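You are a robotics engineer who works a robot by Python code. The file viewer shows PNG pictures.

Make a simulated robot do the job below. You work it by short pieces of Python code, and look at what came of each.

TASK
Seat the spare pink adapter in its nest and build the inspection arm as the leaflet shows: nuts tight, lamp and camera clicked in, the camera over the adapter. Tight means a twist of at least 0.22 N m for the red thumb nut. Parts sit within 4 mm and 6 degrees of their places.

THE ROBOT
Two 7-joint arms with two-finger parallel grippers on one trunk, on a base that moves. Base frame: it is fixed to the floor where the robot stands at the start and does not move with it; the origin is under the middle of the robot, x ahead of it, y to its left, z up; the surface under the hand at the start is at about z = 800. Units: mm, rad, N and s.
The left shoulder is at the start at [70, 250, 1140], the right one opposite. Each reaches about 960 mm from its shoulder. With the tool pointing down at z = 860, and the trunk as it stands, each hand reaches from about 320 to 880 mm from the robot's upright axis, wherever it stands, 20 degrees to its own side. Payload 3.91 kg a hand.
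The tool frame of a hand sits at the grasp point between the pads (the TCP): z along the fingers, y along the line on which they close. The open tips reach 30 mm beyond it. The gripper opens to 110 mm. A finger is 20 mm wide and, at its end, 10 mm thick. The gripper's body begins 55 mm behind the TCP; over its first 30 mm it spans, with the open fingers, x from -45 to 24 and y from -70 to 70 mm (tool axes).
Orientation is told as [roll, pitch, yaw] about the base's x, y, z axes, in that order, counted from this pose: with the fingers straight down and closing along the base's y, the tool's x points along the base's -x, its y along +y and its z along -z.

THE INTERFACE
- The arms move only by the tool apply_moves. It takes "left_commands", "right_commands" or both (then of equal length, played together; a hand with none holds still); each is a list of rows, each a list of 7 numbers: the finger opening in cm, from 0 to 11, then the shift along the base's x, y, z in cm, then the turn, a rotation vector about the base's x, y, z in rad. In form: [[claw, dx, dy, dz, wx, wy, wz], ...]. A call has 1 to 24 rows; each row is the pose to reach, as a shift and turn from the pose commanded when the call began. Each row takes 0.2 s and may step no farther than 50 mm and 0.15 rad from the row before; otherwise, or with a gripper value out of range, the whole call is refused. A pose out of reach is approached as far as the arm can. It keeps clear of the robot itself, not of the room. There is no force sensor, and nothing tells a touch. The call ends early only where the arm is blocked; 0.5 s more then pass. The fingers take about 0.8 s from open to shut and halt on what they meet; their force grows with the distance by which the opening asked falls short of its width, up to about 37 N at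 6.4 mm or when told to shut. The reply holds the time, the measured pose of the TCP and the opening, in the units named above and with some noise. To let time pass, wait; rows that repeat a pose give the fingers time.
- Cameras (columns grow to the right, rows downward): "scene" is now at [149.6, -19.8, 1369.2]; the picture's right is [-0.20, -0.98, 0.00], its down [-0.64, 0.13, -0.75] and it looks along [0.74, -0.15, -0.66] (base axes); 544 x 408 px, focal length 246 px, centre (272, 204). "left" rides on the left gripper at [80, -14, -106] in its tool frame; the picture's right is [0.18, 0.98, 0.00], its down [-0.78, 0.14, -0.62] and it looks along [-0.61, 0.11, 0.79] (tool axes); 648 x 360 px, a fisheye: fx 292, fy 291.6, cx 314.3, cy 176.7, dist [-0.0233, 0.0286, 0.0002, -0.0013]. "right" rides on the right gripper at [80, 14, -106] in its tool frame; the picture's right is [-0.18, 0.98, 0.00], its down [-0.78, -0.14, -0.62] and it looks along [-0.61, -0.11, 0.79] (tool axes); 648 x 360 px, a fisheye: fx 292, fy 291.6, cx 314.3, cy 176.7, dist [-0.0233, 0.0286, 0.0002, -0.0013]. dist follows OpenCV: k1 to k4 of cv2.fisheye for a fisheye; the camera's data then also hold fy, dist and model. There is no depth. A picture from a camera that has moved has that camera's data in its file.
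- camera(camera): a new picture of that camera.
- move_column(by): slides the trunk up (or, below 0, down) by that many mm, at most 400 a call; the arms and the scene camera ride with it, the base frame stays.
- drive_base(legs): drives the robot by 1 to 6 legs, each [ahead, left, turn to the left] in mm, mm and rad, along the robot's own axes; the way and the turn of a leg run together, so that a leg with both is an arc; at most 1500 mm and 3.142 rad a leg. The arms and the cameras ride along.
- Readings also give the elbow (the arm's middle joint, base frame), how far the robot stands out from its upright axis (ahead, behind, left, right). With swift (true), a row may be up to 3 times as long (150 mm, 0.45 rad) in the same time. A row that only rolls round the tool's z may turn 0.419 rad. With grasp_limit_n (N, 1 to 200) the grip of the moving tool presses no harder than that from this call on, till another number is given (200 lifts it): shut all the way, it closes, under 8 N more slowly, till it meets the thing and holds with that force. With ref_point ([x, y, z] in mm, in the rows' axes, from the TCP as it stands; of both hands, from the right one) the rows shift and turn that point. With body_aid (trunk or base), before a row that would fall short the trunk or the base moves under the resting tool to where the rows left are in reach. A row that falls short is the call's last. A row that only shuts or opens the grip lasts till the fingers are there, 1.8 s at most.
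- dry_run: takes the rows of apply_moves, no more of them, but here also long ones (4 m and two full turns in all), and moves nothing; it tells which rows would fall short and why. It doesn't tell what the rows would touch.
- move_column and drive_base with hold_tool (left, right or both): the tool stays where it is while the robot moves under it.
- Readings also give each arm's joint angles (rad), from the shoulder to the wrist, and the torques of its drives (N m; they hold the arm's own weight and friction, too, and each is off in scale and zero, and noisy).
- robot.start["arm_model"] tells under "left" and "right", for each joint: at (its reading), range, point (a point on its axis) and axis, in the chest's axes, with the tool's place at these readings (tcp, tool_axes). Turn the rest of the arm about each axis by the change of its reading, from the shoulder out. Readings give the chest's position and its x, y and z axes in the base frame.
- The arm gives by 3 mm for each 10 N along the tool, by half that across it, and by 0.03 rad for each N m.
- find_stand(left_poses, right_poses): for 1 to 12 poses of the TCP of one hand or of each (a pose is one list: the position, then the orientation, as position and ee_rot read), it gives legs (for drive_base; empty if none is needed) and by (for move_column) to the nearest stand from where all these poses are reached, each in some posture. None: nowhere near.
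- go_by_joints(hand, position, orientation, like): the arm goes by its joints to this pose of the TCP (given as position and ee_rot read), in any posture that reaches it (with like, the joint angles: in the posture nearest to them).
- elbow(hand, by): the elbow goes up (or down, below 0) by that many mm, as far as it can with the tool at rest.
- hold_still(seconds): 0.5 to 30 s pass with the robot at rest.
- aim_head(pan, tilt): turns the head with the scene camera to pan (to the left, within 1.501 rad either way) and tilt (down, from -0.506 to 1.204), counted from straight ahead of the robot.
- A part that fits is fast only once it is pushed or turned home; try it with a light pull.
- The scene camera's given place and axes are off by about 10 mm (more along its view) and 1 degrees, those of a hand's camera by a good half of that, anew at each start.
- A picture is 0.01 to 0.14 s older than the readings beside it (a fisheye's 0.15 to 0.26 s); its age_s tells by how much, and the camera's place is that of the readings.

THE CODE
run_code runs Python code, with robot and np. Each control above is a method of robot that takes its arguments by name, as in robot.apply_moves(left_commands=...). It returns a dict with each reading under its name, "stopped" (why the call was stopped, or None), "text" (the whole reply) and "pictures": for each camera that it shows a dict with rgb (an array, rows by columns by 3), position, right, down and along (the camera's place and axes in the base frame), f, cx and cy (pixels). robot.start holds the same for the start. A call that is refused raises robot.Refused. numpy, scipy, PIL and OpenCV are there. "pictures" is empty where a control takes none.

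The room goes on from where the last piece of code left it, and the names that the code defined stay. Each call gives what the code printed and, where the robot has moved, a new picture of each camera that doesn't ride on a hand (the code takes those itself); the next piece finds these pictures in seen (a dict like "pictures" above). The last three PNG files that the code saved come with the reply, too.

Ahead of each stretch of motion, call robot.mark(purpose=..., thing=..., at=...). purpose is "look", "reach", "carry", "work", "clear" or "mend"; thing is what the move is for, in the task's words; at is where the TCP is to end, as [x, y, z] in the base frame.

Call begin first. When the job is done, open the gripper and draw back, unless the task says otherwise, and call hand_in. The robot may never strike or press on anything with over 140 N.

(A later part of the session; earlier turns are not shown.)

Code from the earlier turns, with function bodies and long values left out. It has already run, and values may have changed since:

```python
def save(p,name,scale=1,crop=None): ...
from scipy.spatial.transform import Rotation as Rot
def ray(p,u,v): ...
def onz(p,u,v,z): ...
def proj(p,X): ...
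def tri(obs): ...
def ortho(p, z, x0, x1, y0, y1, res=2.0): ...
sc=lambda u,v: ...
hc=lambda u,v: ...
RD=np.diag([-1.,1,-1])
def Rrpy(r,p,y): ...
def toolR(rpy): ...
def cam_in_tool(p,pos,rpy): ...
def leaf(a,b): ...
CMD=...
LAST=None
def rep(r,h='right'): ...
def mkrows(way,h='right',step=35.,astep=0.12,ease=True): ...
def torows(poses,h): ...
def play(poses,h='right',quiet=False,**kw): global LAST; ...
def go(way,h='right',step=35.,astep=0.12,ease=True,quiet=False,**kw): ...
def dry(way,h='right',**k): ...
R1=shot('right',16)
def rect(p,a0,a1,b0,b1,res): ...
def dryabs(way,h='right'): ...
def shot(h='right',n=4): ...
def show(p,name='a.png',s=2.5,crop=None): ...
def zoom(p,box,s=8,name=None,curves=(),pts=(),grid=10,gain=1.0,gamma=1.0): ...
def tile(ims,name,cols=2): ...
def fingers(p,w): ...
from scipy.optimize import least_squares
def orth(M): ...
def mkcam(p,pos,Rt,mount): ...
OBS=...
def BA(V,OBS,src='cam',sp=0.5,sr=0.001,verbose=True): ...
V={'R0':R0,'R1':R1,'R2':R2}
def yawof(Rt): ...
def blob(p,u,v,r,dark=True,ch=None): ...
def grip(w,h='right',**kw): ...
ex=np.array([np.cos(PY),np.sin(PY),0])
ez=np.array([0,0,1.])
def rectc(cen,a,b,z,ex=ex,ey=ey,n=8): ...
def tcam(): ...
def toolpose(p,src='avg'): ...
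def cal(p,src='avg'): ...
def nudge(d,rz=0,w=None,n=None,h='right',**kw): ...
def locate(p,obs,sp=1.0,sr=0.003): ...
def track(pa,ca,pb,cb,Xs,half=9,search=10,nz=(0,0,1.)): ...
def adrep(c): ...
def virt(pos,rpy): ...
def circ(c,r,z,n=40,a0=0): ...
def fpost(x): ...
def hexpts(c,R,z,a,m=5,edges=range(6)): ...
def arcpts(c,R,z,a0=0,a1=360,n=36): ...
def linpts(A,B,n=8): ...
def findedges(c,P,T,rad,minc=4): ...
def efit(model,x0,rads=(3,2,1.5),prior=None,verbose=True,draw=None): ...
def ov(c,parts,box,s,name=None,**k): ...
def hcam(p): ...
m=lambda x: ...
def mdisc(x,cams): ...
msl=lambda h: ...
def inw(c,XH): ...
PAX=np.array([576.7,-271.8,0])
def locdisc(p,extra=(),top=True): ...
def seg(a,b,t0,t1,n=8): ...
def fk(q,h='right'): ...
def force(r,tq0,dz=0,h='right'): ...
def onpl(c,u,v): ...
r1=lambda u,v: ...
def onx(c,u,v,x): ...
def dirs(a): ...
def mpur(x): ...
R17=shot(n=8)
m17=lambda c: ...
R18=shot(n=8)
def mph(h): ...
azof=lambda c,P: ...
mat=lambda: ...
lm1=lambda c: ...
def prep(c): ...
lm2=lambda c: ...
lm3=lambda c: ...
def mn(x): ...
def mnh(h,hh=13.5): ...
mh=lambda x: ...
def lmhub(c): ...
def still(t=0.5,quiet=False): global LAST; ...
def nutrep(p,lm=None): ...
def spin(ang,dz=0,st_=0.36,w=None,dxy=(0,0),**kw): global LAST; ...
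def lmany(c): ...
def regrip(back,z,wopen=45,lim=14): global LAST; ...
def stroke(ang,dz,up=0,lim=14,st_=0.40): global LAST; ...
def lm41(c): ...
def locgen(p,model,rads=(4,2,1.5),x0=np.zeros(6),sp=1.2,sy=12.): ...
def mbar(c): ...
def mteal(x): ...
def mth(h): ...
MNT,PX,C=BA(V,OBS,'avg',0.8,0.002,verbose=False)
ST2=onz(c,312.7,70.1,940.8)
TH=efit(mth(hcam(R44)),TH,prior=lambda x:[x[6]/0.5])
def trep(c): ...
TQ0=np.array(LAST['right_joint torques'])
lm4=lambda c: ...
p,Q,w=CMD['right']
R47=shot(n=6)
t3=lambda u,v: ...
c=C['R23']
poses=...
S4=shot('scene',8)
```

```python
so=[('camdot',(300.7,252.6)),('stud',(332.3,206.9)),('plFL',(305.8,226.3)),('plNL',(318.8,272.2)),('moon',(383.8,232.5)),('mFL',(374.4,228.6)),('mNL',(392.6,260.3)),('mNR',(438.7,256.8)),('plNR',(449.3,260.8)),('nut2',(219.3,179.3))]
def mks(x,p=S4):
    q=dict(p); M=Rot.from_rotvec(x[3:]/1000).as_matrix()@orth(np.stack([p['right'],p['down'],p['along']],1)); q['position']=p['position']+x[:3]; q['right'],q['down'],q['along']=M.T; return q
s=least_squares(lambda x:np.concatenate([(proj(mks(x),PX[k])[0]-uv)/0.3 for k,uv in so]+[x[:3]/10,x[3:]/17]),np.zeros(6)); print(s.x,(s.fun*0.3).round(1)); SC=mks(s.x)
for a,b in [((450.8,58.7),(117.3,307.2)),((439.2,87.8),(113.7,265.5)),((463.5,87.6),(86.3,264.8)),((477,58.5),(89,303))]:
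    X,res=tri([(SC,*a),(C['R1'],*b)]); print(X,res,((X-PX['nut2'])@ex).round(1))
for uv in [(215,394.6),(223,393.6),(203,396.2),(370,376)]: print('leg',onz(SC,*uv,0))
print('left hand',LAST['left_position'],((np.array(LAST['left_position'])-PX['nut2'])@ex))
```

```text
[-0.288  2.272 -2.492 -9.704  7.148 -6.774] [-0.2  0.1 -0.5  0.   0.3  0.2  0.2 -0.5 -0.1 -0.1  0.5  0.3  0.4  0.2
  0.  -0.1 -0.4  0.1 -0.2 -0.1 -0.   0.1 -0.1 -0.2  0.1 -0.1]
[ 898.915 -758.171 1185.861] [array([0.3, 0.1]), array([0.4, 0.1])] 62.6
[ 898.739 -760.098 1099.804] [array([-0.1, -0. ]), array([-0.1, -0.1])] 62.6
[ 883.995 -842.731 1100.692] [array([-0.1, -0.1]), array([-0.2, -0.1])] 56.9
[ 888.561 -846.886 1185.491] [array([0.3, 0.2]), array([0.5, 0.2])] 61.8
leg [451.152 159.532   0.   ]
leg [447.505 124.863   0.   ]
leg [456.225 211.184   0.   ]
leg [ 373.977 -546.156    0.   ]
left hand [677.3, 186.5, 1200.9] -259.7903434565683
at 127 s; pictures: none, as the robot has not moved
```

```python
p,Q,w=CMD['right']
play([(p+[0,-0.2,-1.5],Q,w)]); print(force(LAST,TQ0,-30))
robot.mark(purpose='clear',thing='teal link',at=[569,-440,985])
play([(p+[0,-0.2,0],Q,34.),(p+[0,0,1],Q,42.),(p+[0,0,14],Q,46.),(p+[0,3,46],Q,48.)],quiet=True)
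robot.mark(purpose='reach',thing='second red thumb nut',at=[916,13,833])
go([([572,-380,1000],[0,0,-2.1],50),([590,-180,995],[0,-0.05,-0.95],52),([655,8,935],[0,-0.16,-0.108],54)],step=38,astep=0.135)
print(LAST['right_elbow'])
r=robot.drive_base(legs=[[125,0,0]]); LAST=r; print(r['text'])
```

```text
t 127.7 pos [568.9, -444.4, 936.3] rot [0.0, 0.001, -2.461] w 23.0 stop None
  q [1.491, 1.192, -1.454, 1.73, -1.595, 1.613, -0.147] tq [12.95, -0.1, 10.4, 1.5, 0.25, -0.05, -0.05]
(array([-0.5, -0.8,  3.3]), -0.01)
t 134.5 pos [653.8, 10.3, 934.0] rot [-0.004, -0.16, -0.108] w 54.1 stop None
  q [1.562, 0.232, -1.545, 1.426, -1.74, 1.552, -1.84] tq [21.1, 0.61, 11.27, 1.32, -0.11, 0.11, 0.06]
[464.2, -321.5, 1117.3]
time_s: 136.0
left_position: [802.2, 188.6, 1202.6]
left_ee_rot: [0.0, -0.002, 0.0]
left_width: 110.0
left_joint angles: [1.866, 0.456, -1.323, 1.178, 1.682, -2.014, 0.782]
left_joint torques: [25.18, -0.11, 5.02, -2.63, -0.27, 0.0, 0.13]
left_elbow: [550.2, 409.6, 1231.5]
right_position: [778.6, 11.3, 936.6]
right_ee_rot: [-0.004, -0.162, -0.107]
right_width: 54.1
right_joint angles: [1.564, 0.234, -1.545, 1.429, -1.74, 1.553, -1.838]
right_joint torques: [20.16, 0.24, 10.58, 0.64, -0.18, -0.04, 0.02]
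right_elbow: [590.1, -322.4, 1116.2]
trunk travel left (down, up): [-556.0, 384.0]
robot x, y, heading: [125.7, 1.7, -0.003]
stands out: [732.0, 290.0, 491.0, 391.0]
chest position: [130.4, 1.4, 1120.6]
chest axes: [[1.0, 0.0, -0.0027], [0.0, 1.0, -0.0006], [0.0027, 0.0006, 1.0]]
head pan, tilt: [-0.202, 0.712]
at 136 s; pictures: scene
```

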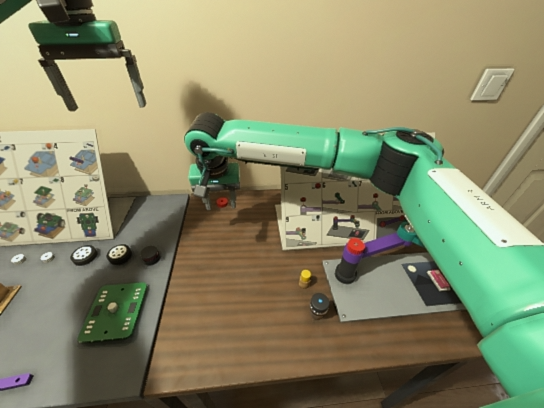

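```python
CMD['right']=[np.array([780.3,9.0,936.5]),Rrpy(0,-0.16,-0.109),54.]
Qn=Rrpy(0,-0.16,-0.108); zt=Qn@[0,0,-1]; G2=np.array([919.8,12.9,805.8])-27.3*zt; print(G2)
dryabs([(G2-35*zt,[0,-0.16,-0.108],54),(G2,[0,-0.16,-0.108],50)])
go([(G2-35*zt+[-35,0,22],Qn,54),(G2-35*zt+[-2,0,0],Qn,52)],step=28)
still(quiet=True); print(LAST['right_elbow'])
R48=shot(n=8); show(R48,'a.png',3); Lx=shot('left',4); save(Lx,'b.png',3)
```

```text
[915.476  13.369 832.751]
every row is in reach
t 138.2 pos [909.4, 16.1, 865.3] rot [-0.005, -0.159, -0.111] w 51.7 stop None
  q [1.478, -0.019, -1.576, 0.745, -1.761, 1.401, -2.248] tq [23.1, -0.45, 7.53, 1.35, -0.1, -0.05, 0.03]
[595.1, -223.2, 1080.6]
at 139 s; pictures: scene, a.png, b.png
```

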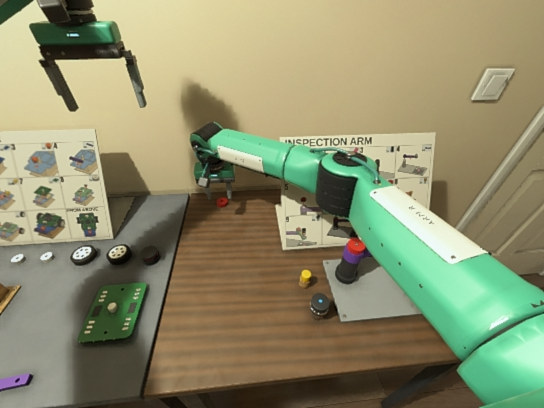

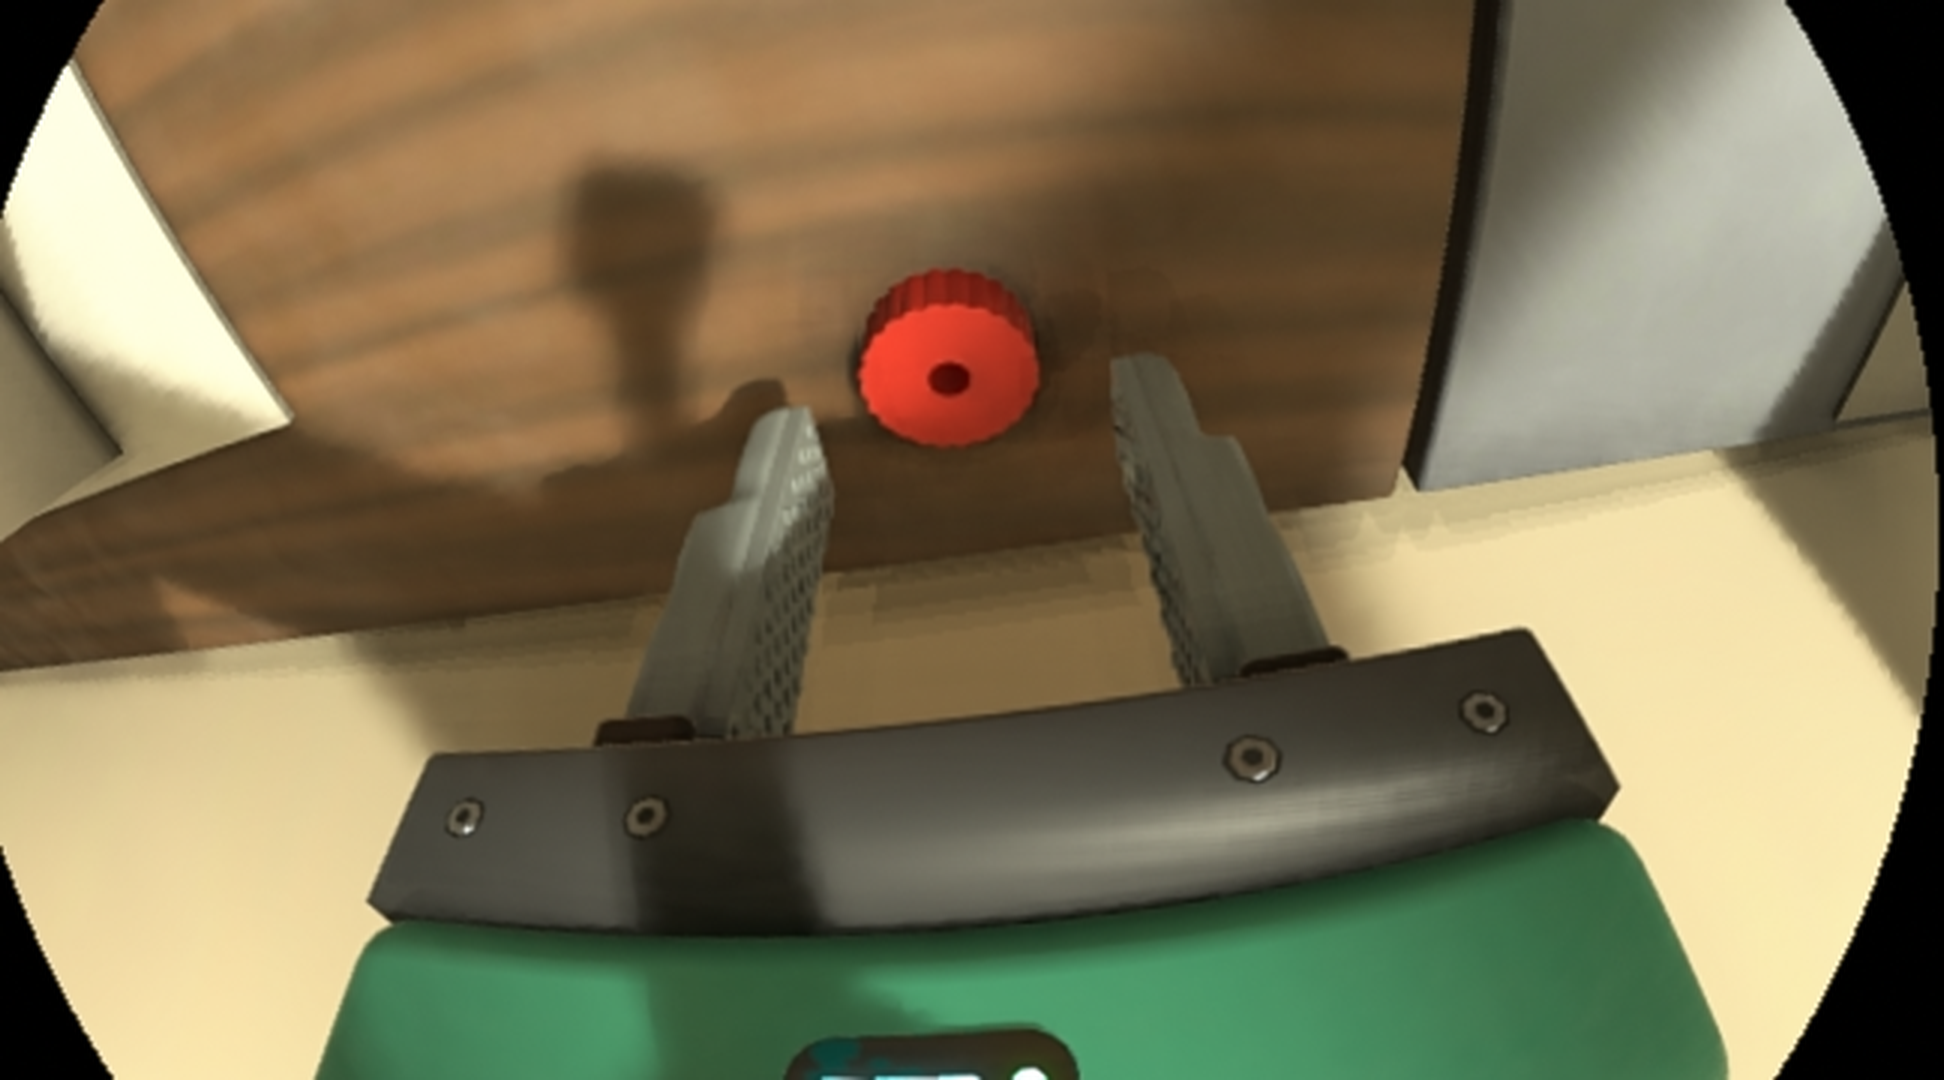

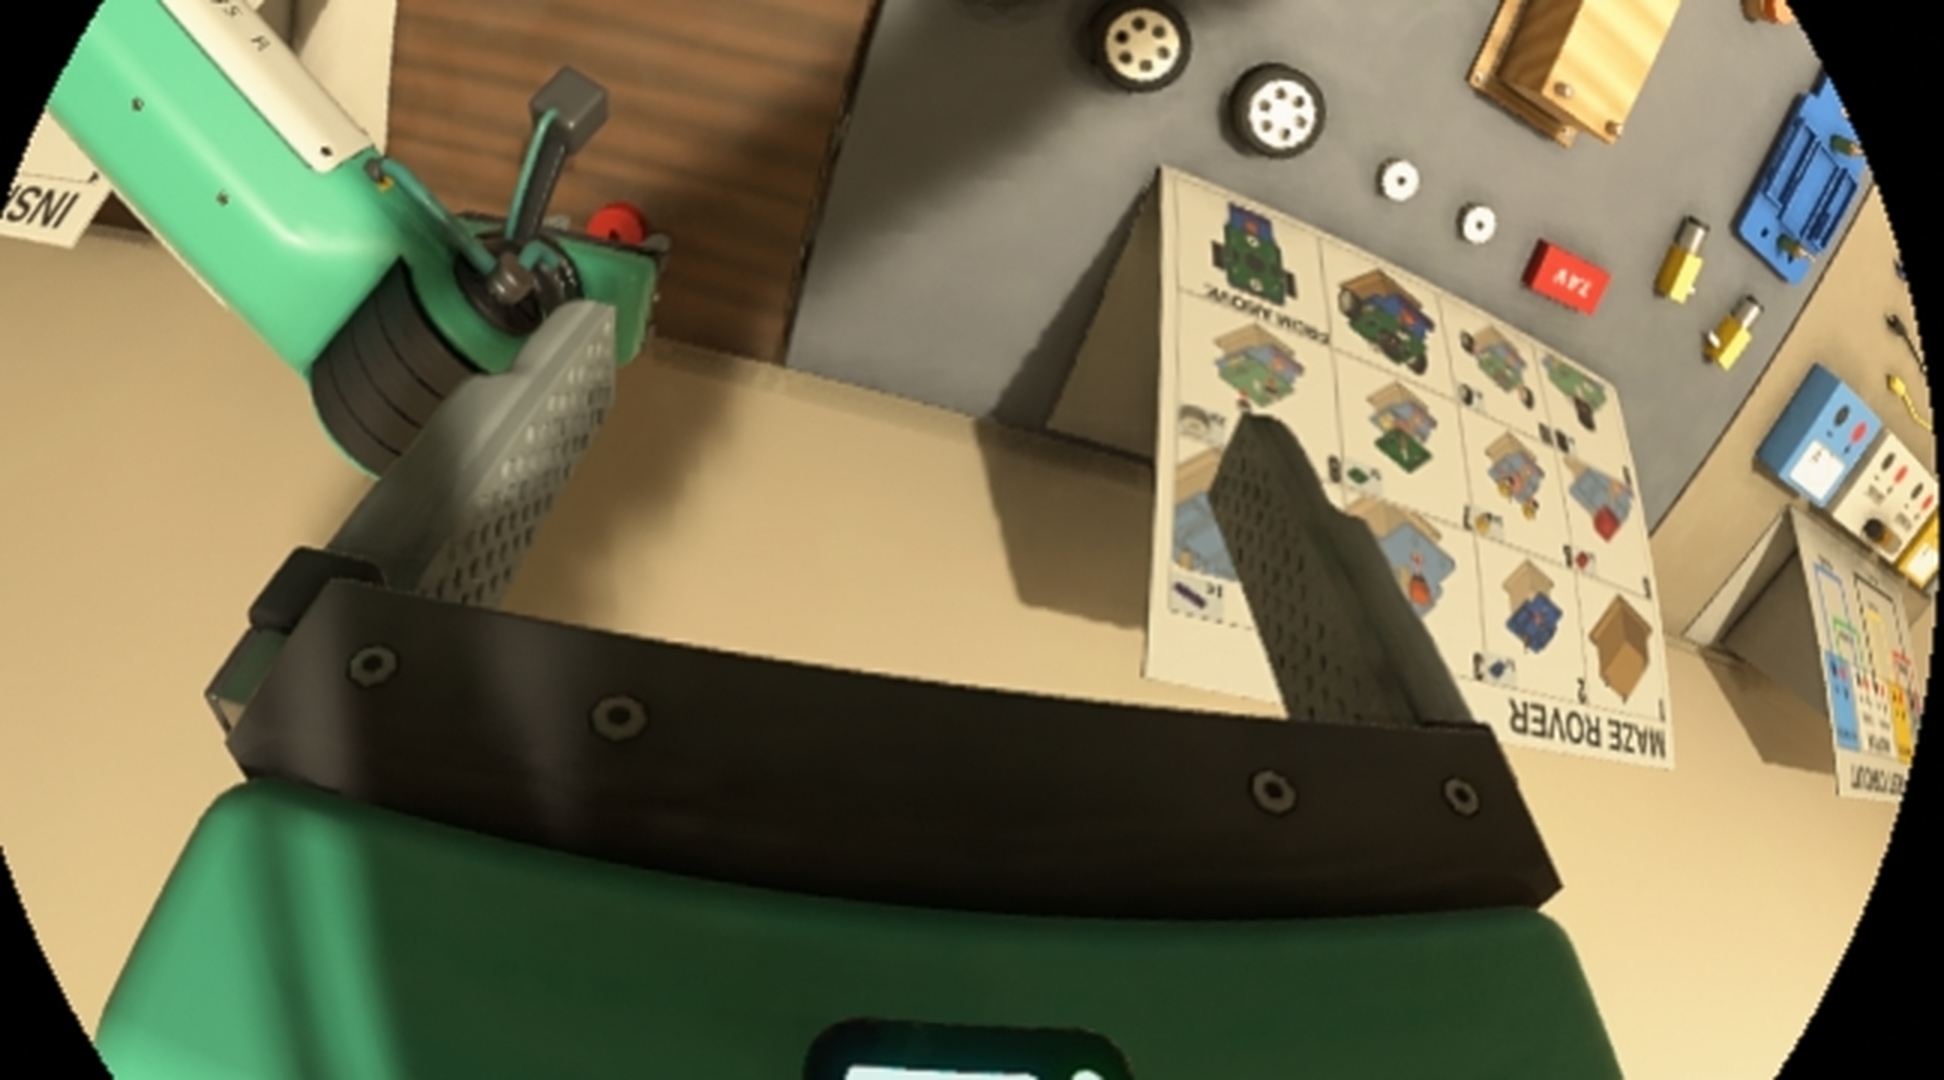

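```python
def mnw(c,hh=13.5):
    def m(x):
        az=azof(c,x)
        return [(c,arcpts(x[:2],17.95,x[2],az-60,az+60,20)),(c,arcpts(x[:2],17.95,x[2],az+130,az+230,16)),(c,arcpts(x[:2],17.95,x[2]-hh,az-45,az+45,16)),(c,arcpts(x[:2],4.17,x[2],n=16))]
    return m
c=cal(R48); p0=onz(c,*blob(R48,316,126,11,True,0),812.7); x=efit(mnw(c),p0,prior=lambda x:[(x[2]-812.7)/1.0]); print(p0,c['tp'],CMD['right'][0])
G2=np.array([x[0],x[1],x[2]-6.75])-27.0*zt; d=G2-c['tp']; print(d)
assert np.linalg.norm(d[:2]-[6,-1])<6 and -37<d[2]<-29
p,Q,w=CMD['right']
go([(p+d*[1,0.6,1],None,46)],step=13)
grip(0,grasp_limit_n=25)
R49=shot(n=6); c=cal(R49); x=efit(mnw(c),x,rads=(5,3,2,1.5)); print(c['tp'],yawof(c['tR']))
N2=(c['tR']@RD).T@(x-c['tp']); A2=(c['tR']@RD).T@ez; print(N2,A2)
ov(c,[a[1] for a in mnw(c)(x)],(260,85,385,190),8,'a.png')
```

```text
fit [919.135  12.559 813.178] sd [0.203 0.075 0.299] n 69 medres px 0.14
[919.912  12.998 812.7  ] [909.631  17.4   865.514] [907.932  13.97  867.304]
[  5.228  -4.377 -32.431]
t 140.1 pos [914.1, 12.5, 834.6] rot [-0.008, -0.155, -0.111] w 46.2 stop None
  q [1.44, -0.038, -1.59, 0.688, -1.77, 1.36, -2.279] tq [23.89, -0.1, 7.54, 1.8, -0.05, 0.04, -0.03]
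t 141.1 pos [914.6, 12.2, 835.3] rot [-0.004, -0.16, -0.11] w 34.7 stop None
  q [1.44, -0.033, -1.59, 0.696, -1.772, 1.356, -2.274] tq [23.63, -0.26, 6.67, 1.88, -0.04, -0.03, -0.04]
fit [919.091  12.275 813.993] sd [0.188 0.069 0.228] n 68 medres px 0.19
[914.35   12.837 835.614] [-0.004 -0.16  -0.11 ]
[  1.259   0.039 -22.106] [ 0.16  -0.004  0.987]
at 141 s; pictures: scene, a.png
```

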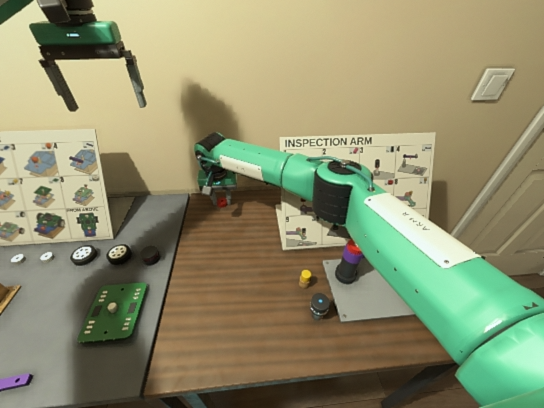

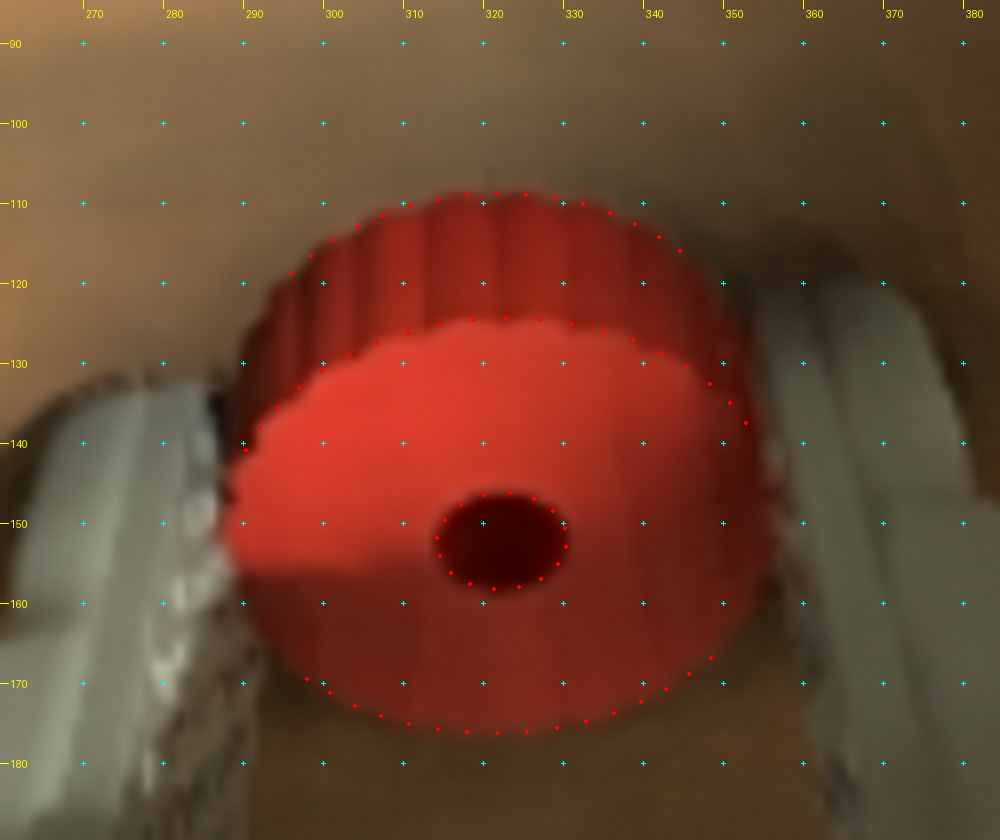

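```python
robot.mark(purpose='carry',thing='second red thumb nut',at=[594,-420,968])
Y2=0.1; Q2=Rrpy(0,0,Y2+0.11)@Rrpy(-0.004,-0.16,-0.11)
NB2=N2-13.5*A2; ST2=np.array([598.0,-420.5,0]); tgt=ST2+[0,0,948]-Q2@NB2; print(tgt)
p,Q,w=CMD['right']
go([(p+[-18,0,35],None,None),([730,5,950],None,None),([630,-170,1000],Q2,None),([597,-370,1002],Q2,None),(tgt+[1,4,6],Q2,None),(tgt+[1,-1.5,0],Q2,None)],step=38)
still(quiet=True)
R50=shot(n=8); show(R50,'a.png',3)
```

```text
[ 593.26  -420.92   983.123]
t 146.1 pos [593.2, -423.0, 980.4] rot [-0.007, -0.156, 0.095] w 34.7 stop None
  q [1.531, 1.443, -1.381, 2.14, -1.59, 1.574, -2.541] tq [8.42, 0.82, 10.45, 0.41, -0.02, 0.03, -0.01]
at 147 s; pictures: scene, a.png
```

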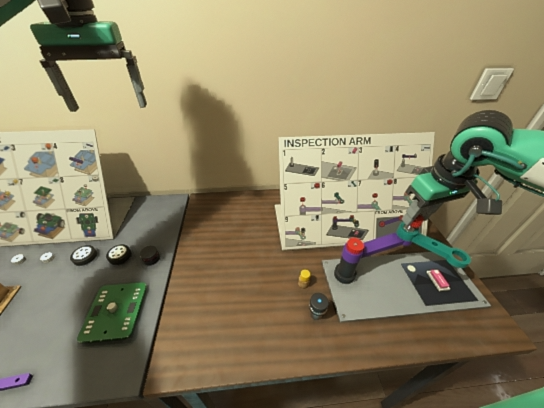

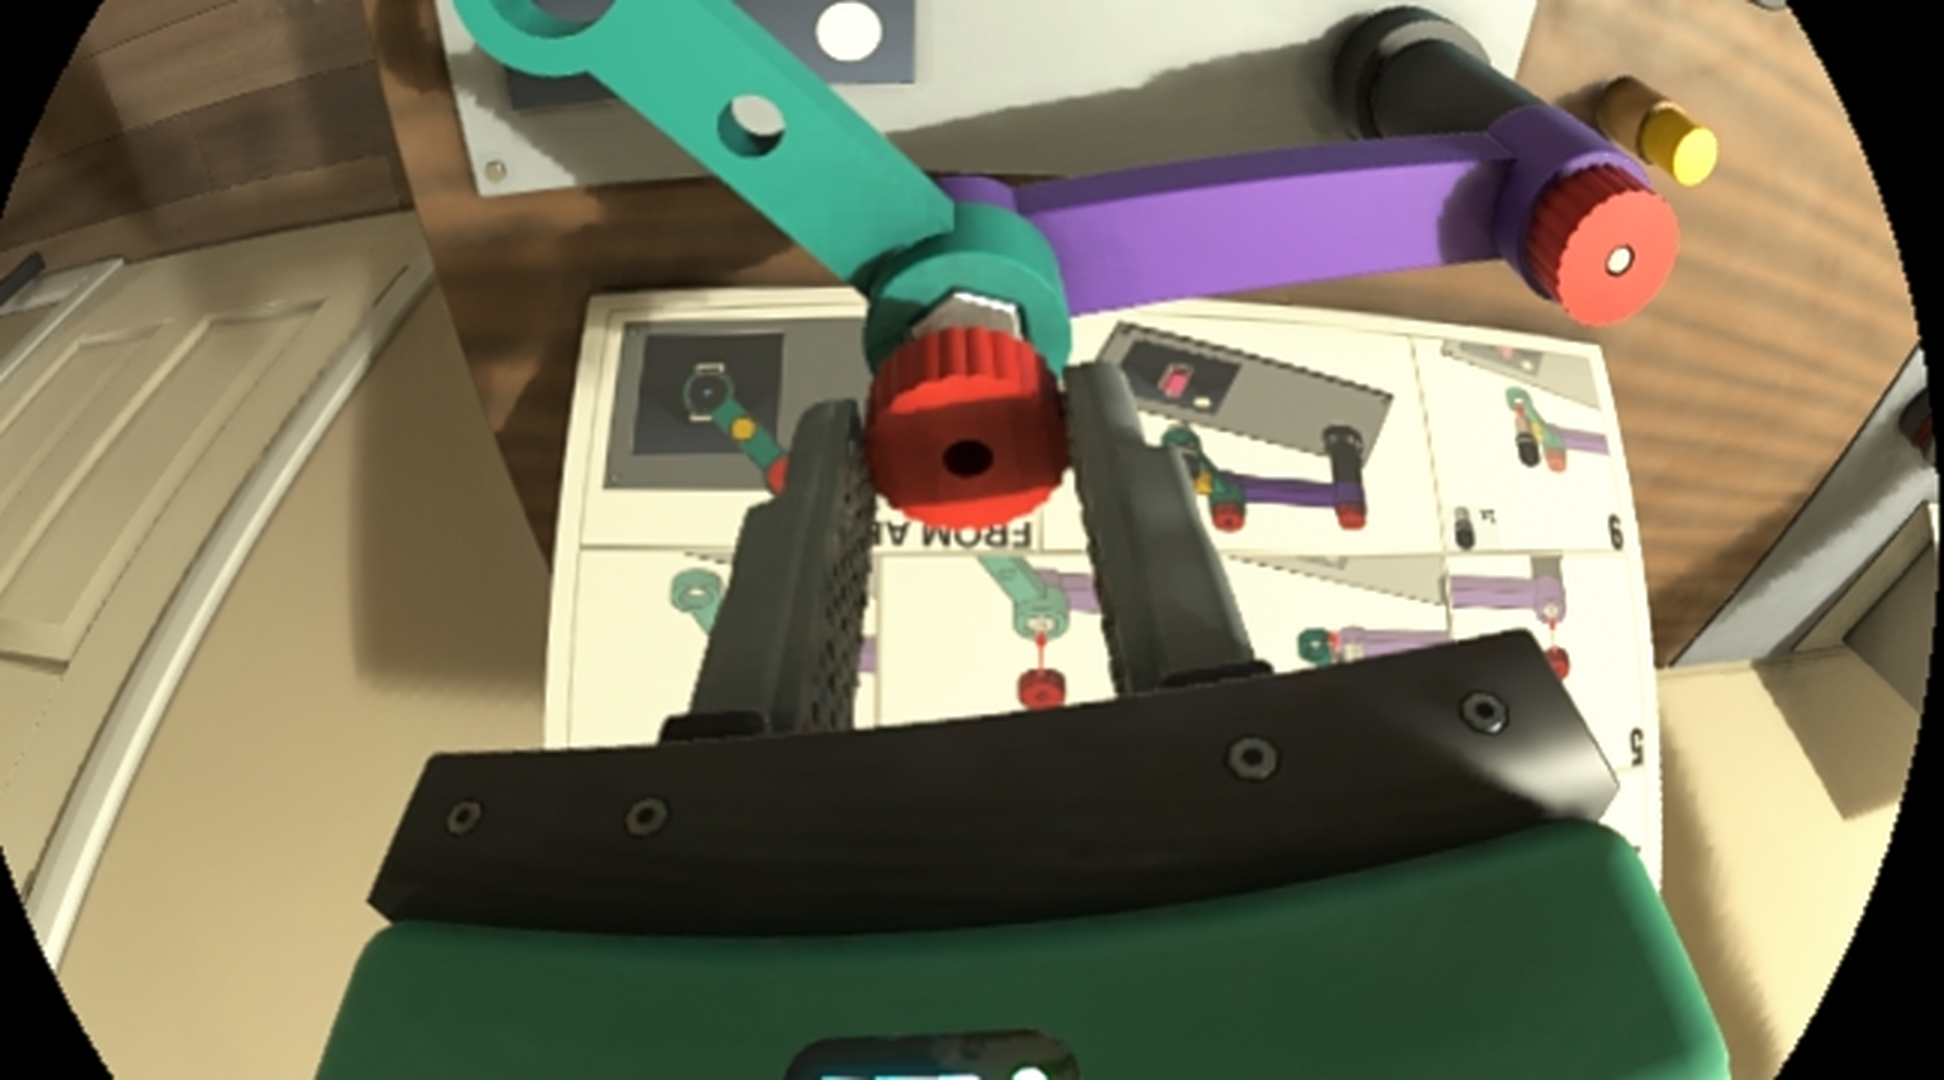

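```python
tile([zoom(R50,(290,12,320,42),12),zoom(R50,(145,50,175,80),12),zoom(R50,(518,100,548,130),12),zoom(R50,(523,162,553,192),12),zoom(R50,(524,71,554,101),12)],'b.png',5)
c=cal(R50); print({k:proj(c,PX[k])[0].round(1) for k in('mFL','plFR','lBL','nine','stud','moon')})
zoom(R50,(275,50,370,185),9,'a.png',gamma=0.8,curves=[proj(c,circ(ST2,20.95,926.3)),proj(c,circ(ST2,20.95,902.3)),proj(c,circ(ST2,14.16,926.3,6,np.radians(9.2)))])
```

```text
{'mFL': array([304.9,  27.2]), 'plFR': array([159.6,  65.8]), 'lBL': array([531.1, 114.2]), 'nine': array([538.5, 177.1]), 'stud': array([539.9,  86.7]), 'moon': array([282.8,  10.6])}
at 147 s; pictures: b.png, a.png
```

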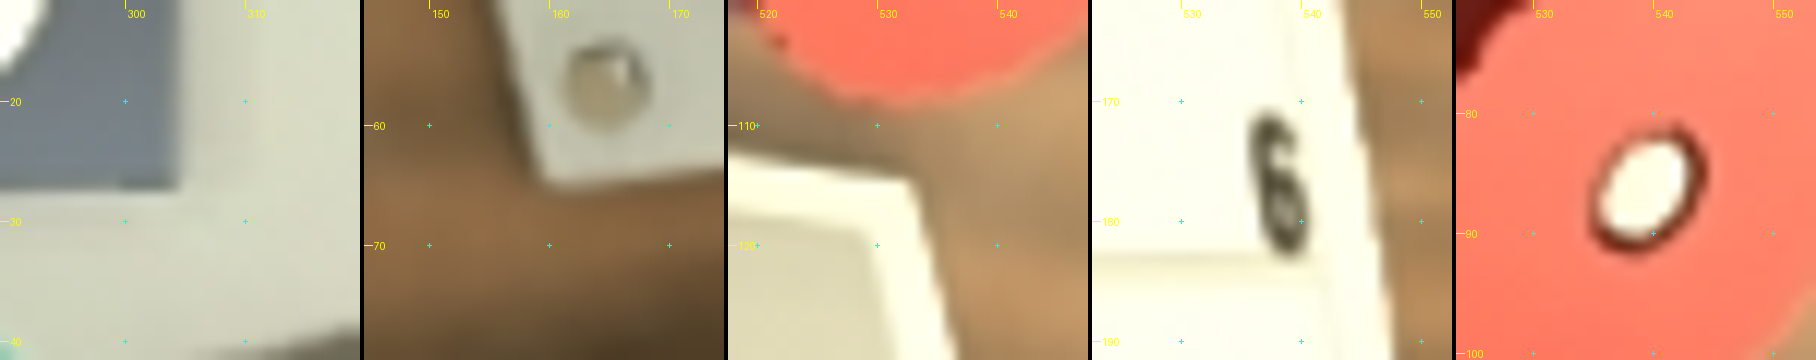

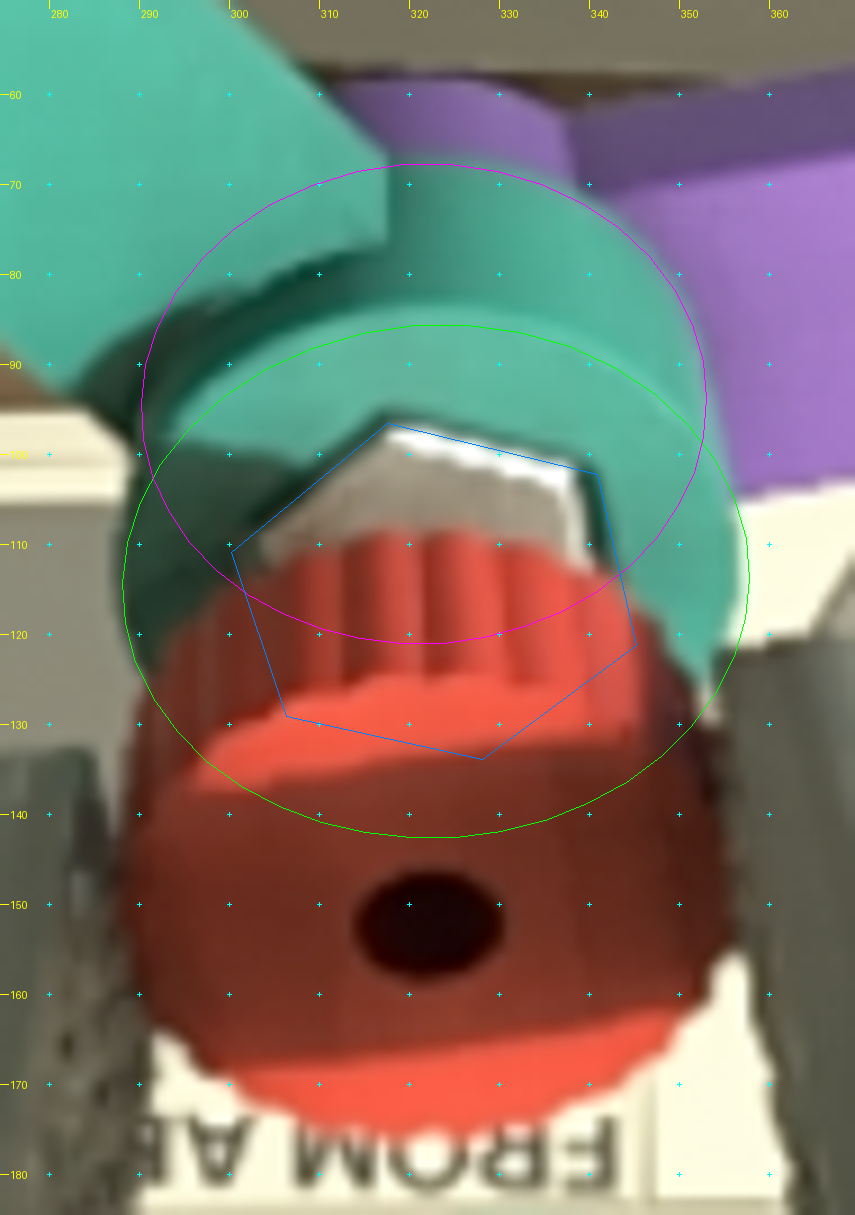

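```python
V['R50']=R50
for k,uv in {'mFL':(304.2,27.5),'plFR':(159.5,65.3),'nine':(538.2,177.0),'stud':(539.4,86.3),'moon':(282.6,10.2)}.items(): OBS[k]['R50']=uv
MNT,PX,C=BA(V,OBS,'avg',0.8,0.002,verbose=False); c=C['R50']; print(MNT,c['tp'],toolpose(R50)[0],CMD['right'][0],PX['stud'])
def mhub2(c):
    az=azof(c,ST2)
    return lambda x:[(c,arcpts(x[:2],20.95,x[2],az-80,az+35,18)),(c,arcpts(x[:2],20.95,x[2]-24,az-60,az-5,8)),(c,arcpts(x[:2],20.95,x[2],az+70,az+85,3))]
HB=efit(mhub2(c),[597.5,-420.7,926],prior=lambda x:[(x[2]-926)/0.7])
xn=efit(mnw(c),inw(c,N2)); print('nut',inw(c,N2),xn)
def mtl(c):
    def m(x):
        d,n=dirs(x[0]); o=np.array([HB[0],HB[1],0]); zb=lambda s:x[1]+s*x[2]
        return [(c,linpts(o+35*d+s*12.15*n+zb(35)*ez,o+88*d+s*12.15*n+zb(88)*ez,10)) for s in(-1,)]+[(c,arcpts(o+59.8*d,5.9,zb(60),n=16)),(c,arcpts(o+110*d,22.05,zb(110),np.degrees(x[0])+200,np.degrees(x[0])+320,10))]
    return m
TL=efit(mtl(c),[np.radians(-140.8),HB[2]-9.9,-0.01],rads=(5,3,2,1.5),prior=lambda x:[(x[1]-HB[2]+9.9)/0.4]); print(np.degrees(TL[0]))
ov(c,[a[1] for a in mhub2(c)(HB)+mnw(c)(xn)+mtl(c)(TL)],(140,0,380,185),6,'a.png',gamma=0.8)
```

```text
[-0.296 -2.373  1.829  0.006  0.006  0.   ] [ 593.527 -422.244  980.792] [ 593.422 -422.525  980.548] [ 594.26  -422.42   983.123] [ 576.529 -271.368  926.821]
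fit [ 597.11  -420.739  925.781] sd [0.279 0.073 0.542] n 29 medres px 0.13
fit [ 598.267 -421.943  959.022] sd [0.248 0.064 0.307] n 62 medres px 0.28
nut [ 598.178 -421.881  959.148] [ 598.267 -421.943  959.022]
fit [ -2.492 915.967   0.034] sd [0.004 0.395 0.013] n 23 medres px 0.24
-142.80929417946493
at 147 s; pictures: a.png
```

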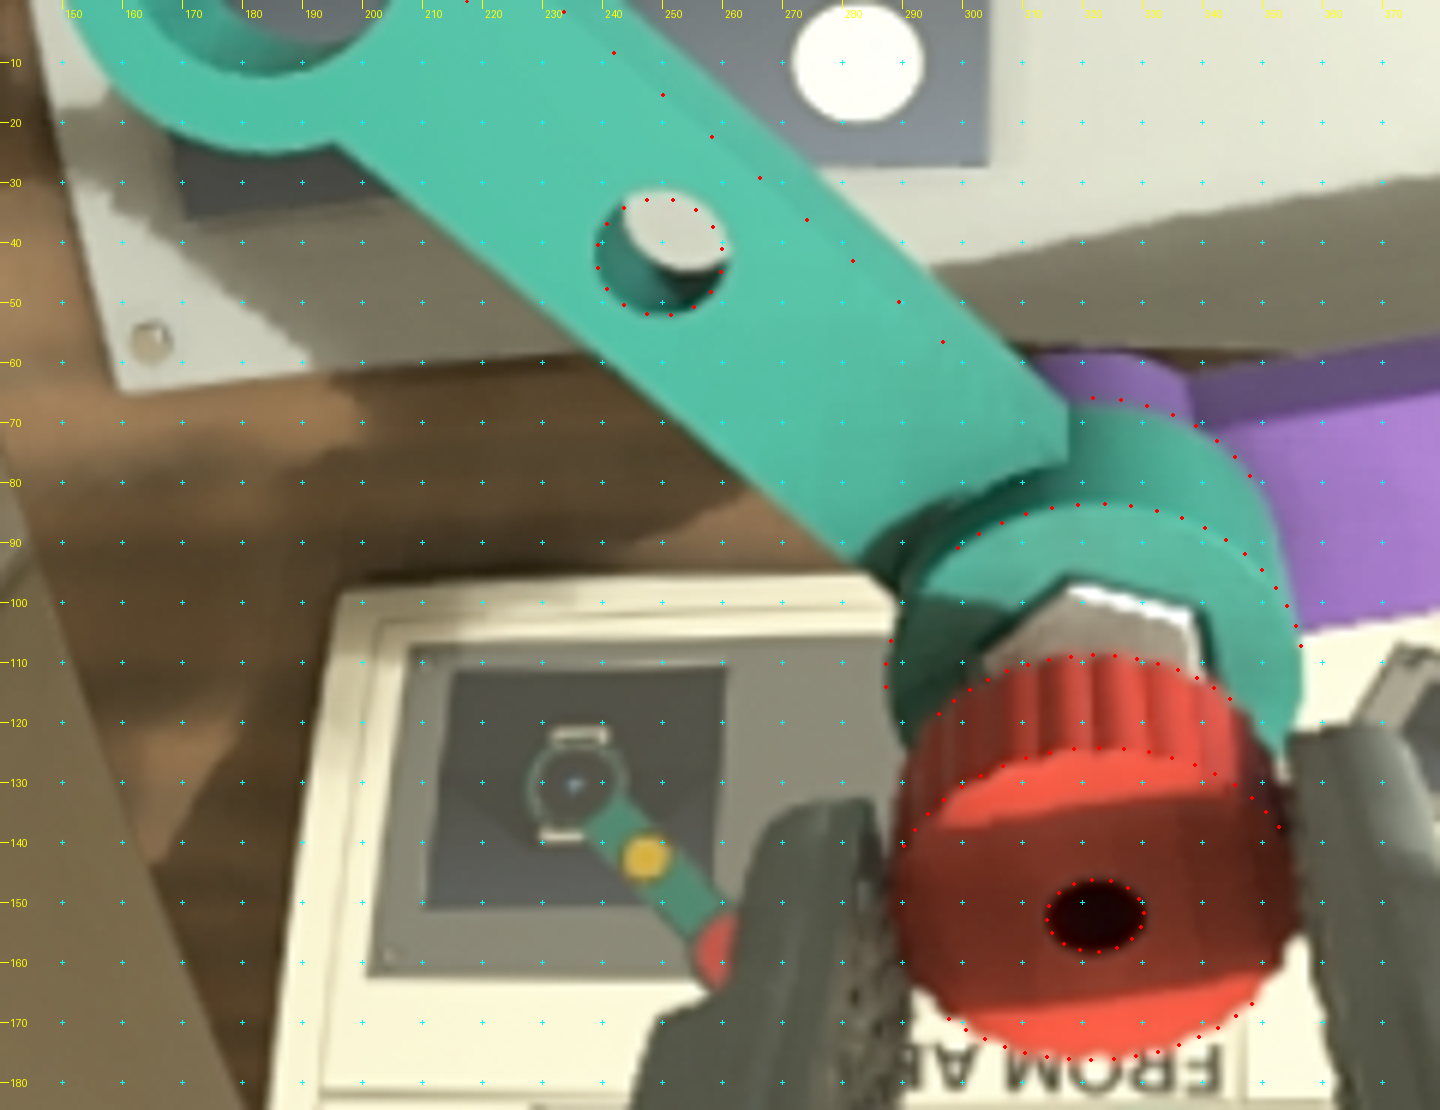

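```python
def mtl(c,HB):
    def m(x):
        d,n=dirs(x[0]); o=np.array([HB[0],HB[1],0]); zb=lambda s:x[1]+s*x[2]; a=np.degrees(x[0])
        return [(c,linpts(o+35*d+12.15*n+zb(35)*ez,o+88*d+12.15*n+zb(88)*ez,10)),(c,linpts(o+35*d-12.15*n+(zb(35)-14)*ez,o+75*d-12.15*n+(zb(75)-14)*ez,8)),(c,arcpts(o+59.8*d,6.1,zb(60),n=16)),(c,arcpts(o+110*d,22.05,zb(110),a+70,a+140,8)),(c,arcpts(o+110*d,14.2,zb(110),a+95,a+170,8))]
    return m
TL=efit(mtl(c,HB),[np.radians(-141.5),HB[2]-9.9,-0.01],rads=(4,3,2,1.5),prior=lambda x:[(x[1]-HB[2]+9.9)/0.4]); print(np.degrees(TL[0]))
ov(c,[a[1] for a in mtl(c,HB)(TL)],(140,0,340,110),6,'b.png',gamma=0.8)
TQ0=np.array(LAST['right_joint torques'])
p,Q,w=CMD['right']
play([(p+[-0.5,1.2,-d],Q,w) for d in (1.5,2.5,2.5,2.5)])
print(force(LAST,TQ0,-30))
def n2rep():
    global Rk,ck
    Rk=shot(n=6); ck=cal(Rk); hb=efit(mhub2(ck),[*HB],prior=lambda x:[(x[2]-925.8)/1.0]); xn=inw(ck,N2)
    x2=efit(mnw(ck),xn,verbose=False)
    print('nut - hub',(xn-[0,0,13.5]-hb).round(2),(x2-[0,0,13.5]-hb).round(2),'cmd',CMD['right'][0])
    ov(ck,[a[1] for a in mhub2(ck)(hb)+mnw(ck)(x2)],(275,50,370,185),6,'a.png',gamma=0.8)
n2rep()
```

```text
fit [ -2.46  915.831  -0.053] sd [0.003 0.246 0.006] n 50 medres px 0.23
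-140.97540836283628
t 147.6 pos [592.9, -421.6, 978.8] rot [-0.008, -0.156, 0.095] w 34.7 stop None
  q [1.527, 1.443, -1.381, 2.147, -1.592, 1.571, -2.536] tq [8.75, 0.62, 9.96, 0.06, -0.16, -0.09, -0.05]
(array([-0.8,  0.1,  1.2]), -0.05)
fit [ 598.014 -421.352  924.265] sd [0.423 0.082 0.813] n 27 medres px 0.18
nut - hub [-0.68  1.17 19.93] [-0.48  1.12 19.67] cmd [ 593.76  -421.22   980.623]
at 148 s; pictures: scene, b.png, a.png
```

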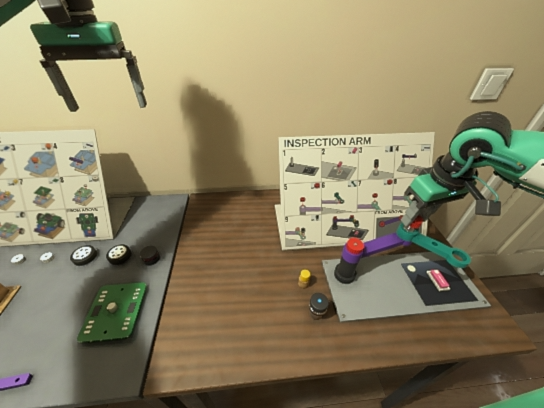

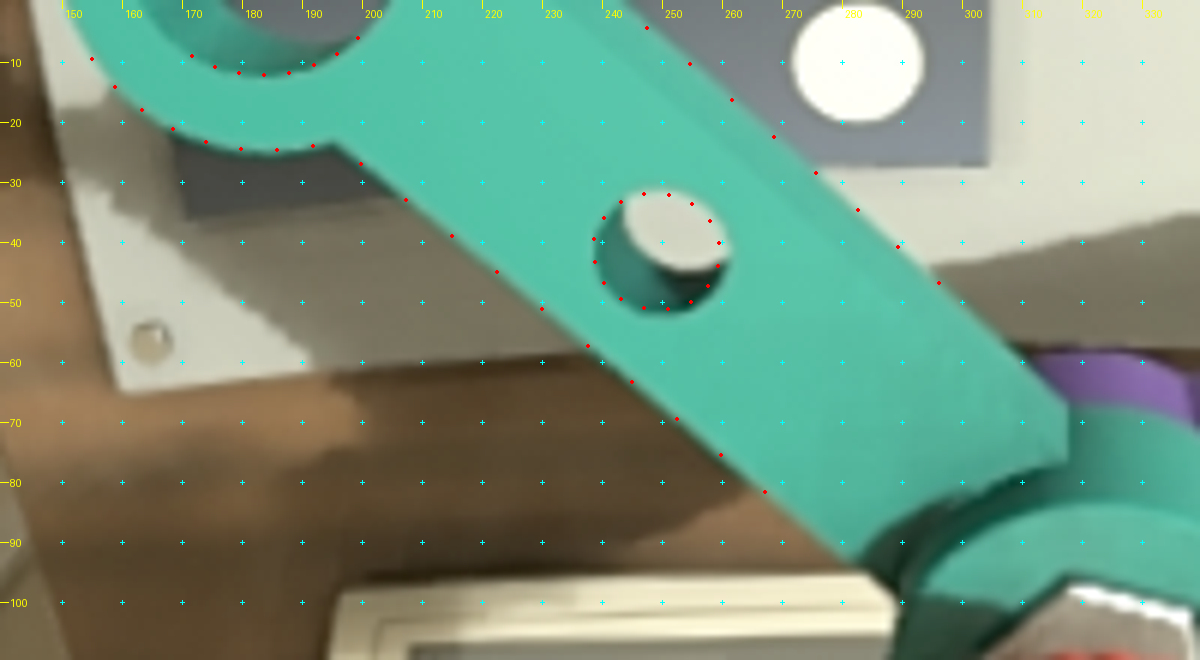

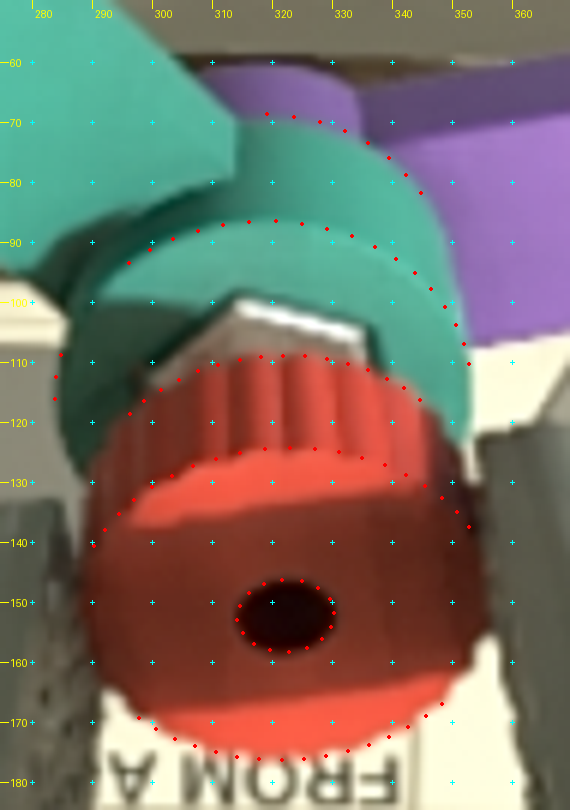

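```python
lm5=lambda c:[seg('mFL','mFR',0.02,0.13,4),seg('mFL','mNL',0.02,0.25,5),seg('plFR','plNR',0.02,0.2,6),seg('plFR','plFL',0.02,0.15,5),seg('plFL','plNL',0.35,0.6,4),arcpts(PX['moon'],10.0,PX['moon'][2],-100,100,10),arcpts(PAX+[-0.15,0.3,0],17.95,927.3,-60,110,14),arcpts(PX['stud'],4.17,927.3,n=10)]
def mhex2(c): return lambda x:[(c,hexpts(x[:2],12.1,926.4,np.radians(8.3),5,edges=(1,2,3)))]
for p_ in (R50,Rk):
    c,mm=locgen(p_,lm5,rads=(3,2,1.5)); print(c['tp'],'nut bottom',inw(c,NB2))
    ims_=zoom(p_,(292,85,350,120),16,gamma=1.0,curves=[proj(c,circ([598.0,-420.4],12.26,926.5,6,np.radians(8.3)))])
    if p_ is R50: im0=ims_
tile([im0,ims_],'a.png',1); ov(c,mm,(130,0,600,130),4,'b.png')
```

```text
fit [ 0.031  0.268  0.279 -0.866 -0.58   1.327] sd [0.283 0.316 0.124 1.406 1.997 1.311] n 55 medres px 0.16
[ 593.453 -422.257  980.827] nut bottom [ 598.061 -421.947  945.685]
fit [-0.08   0.571  0.009 -0.248 -0.452  1.208] sd [0.276 0.303 0.118 1.333 1.914 1.298] n 55 medres px 0.18
[ 592.586 -419.956  979.347] nut bottom [ 597.211 -419.658  944.208]
at 148 s; pictures: a.png, b.png
```

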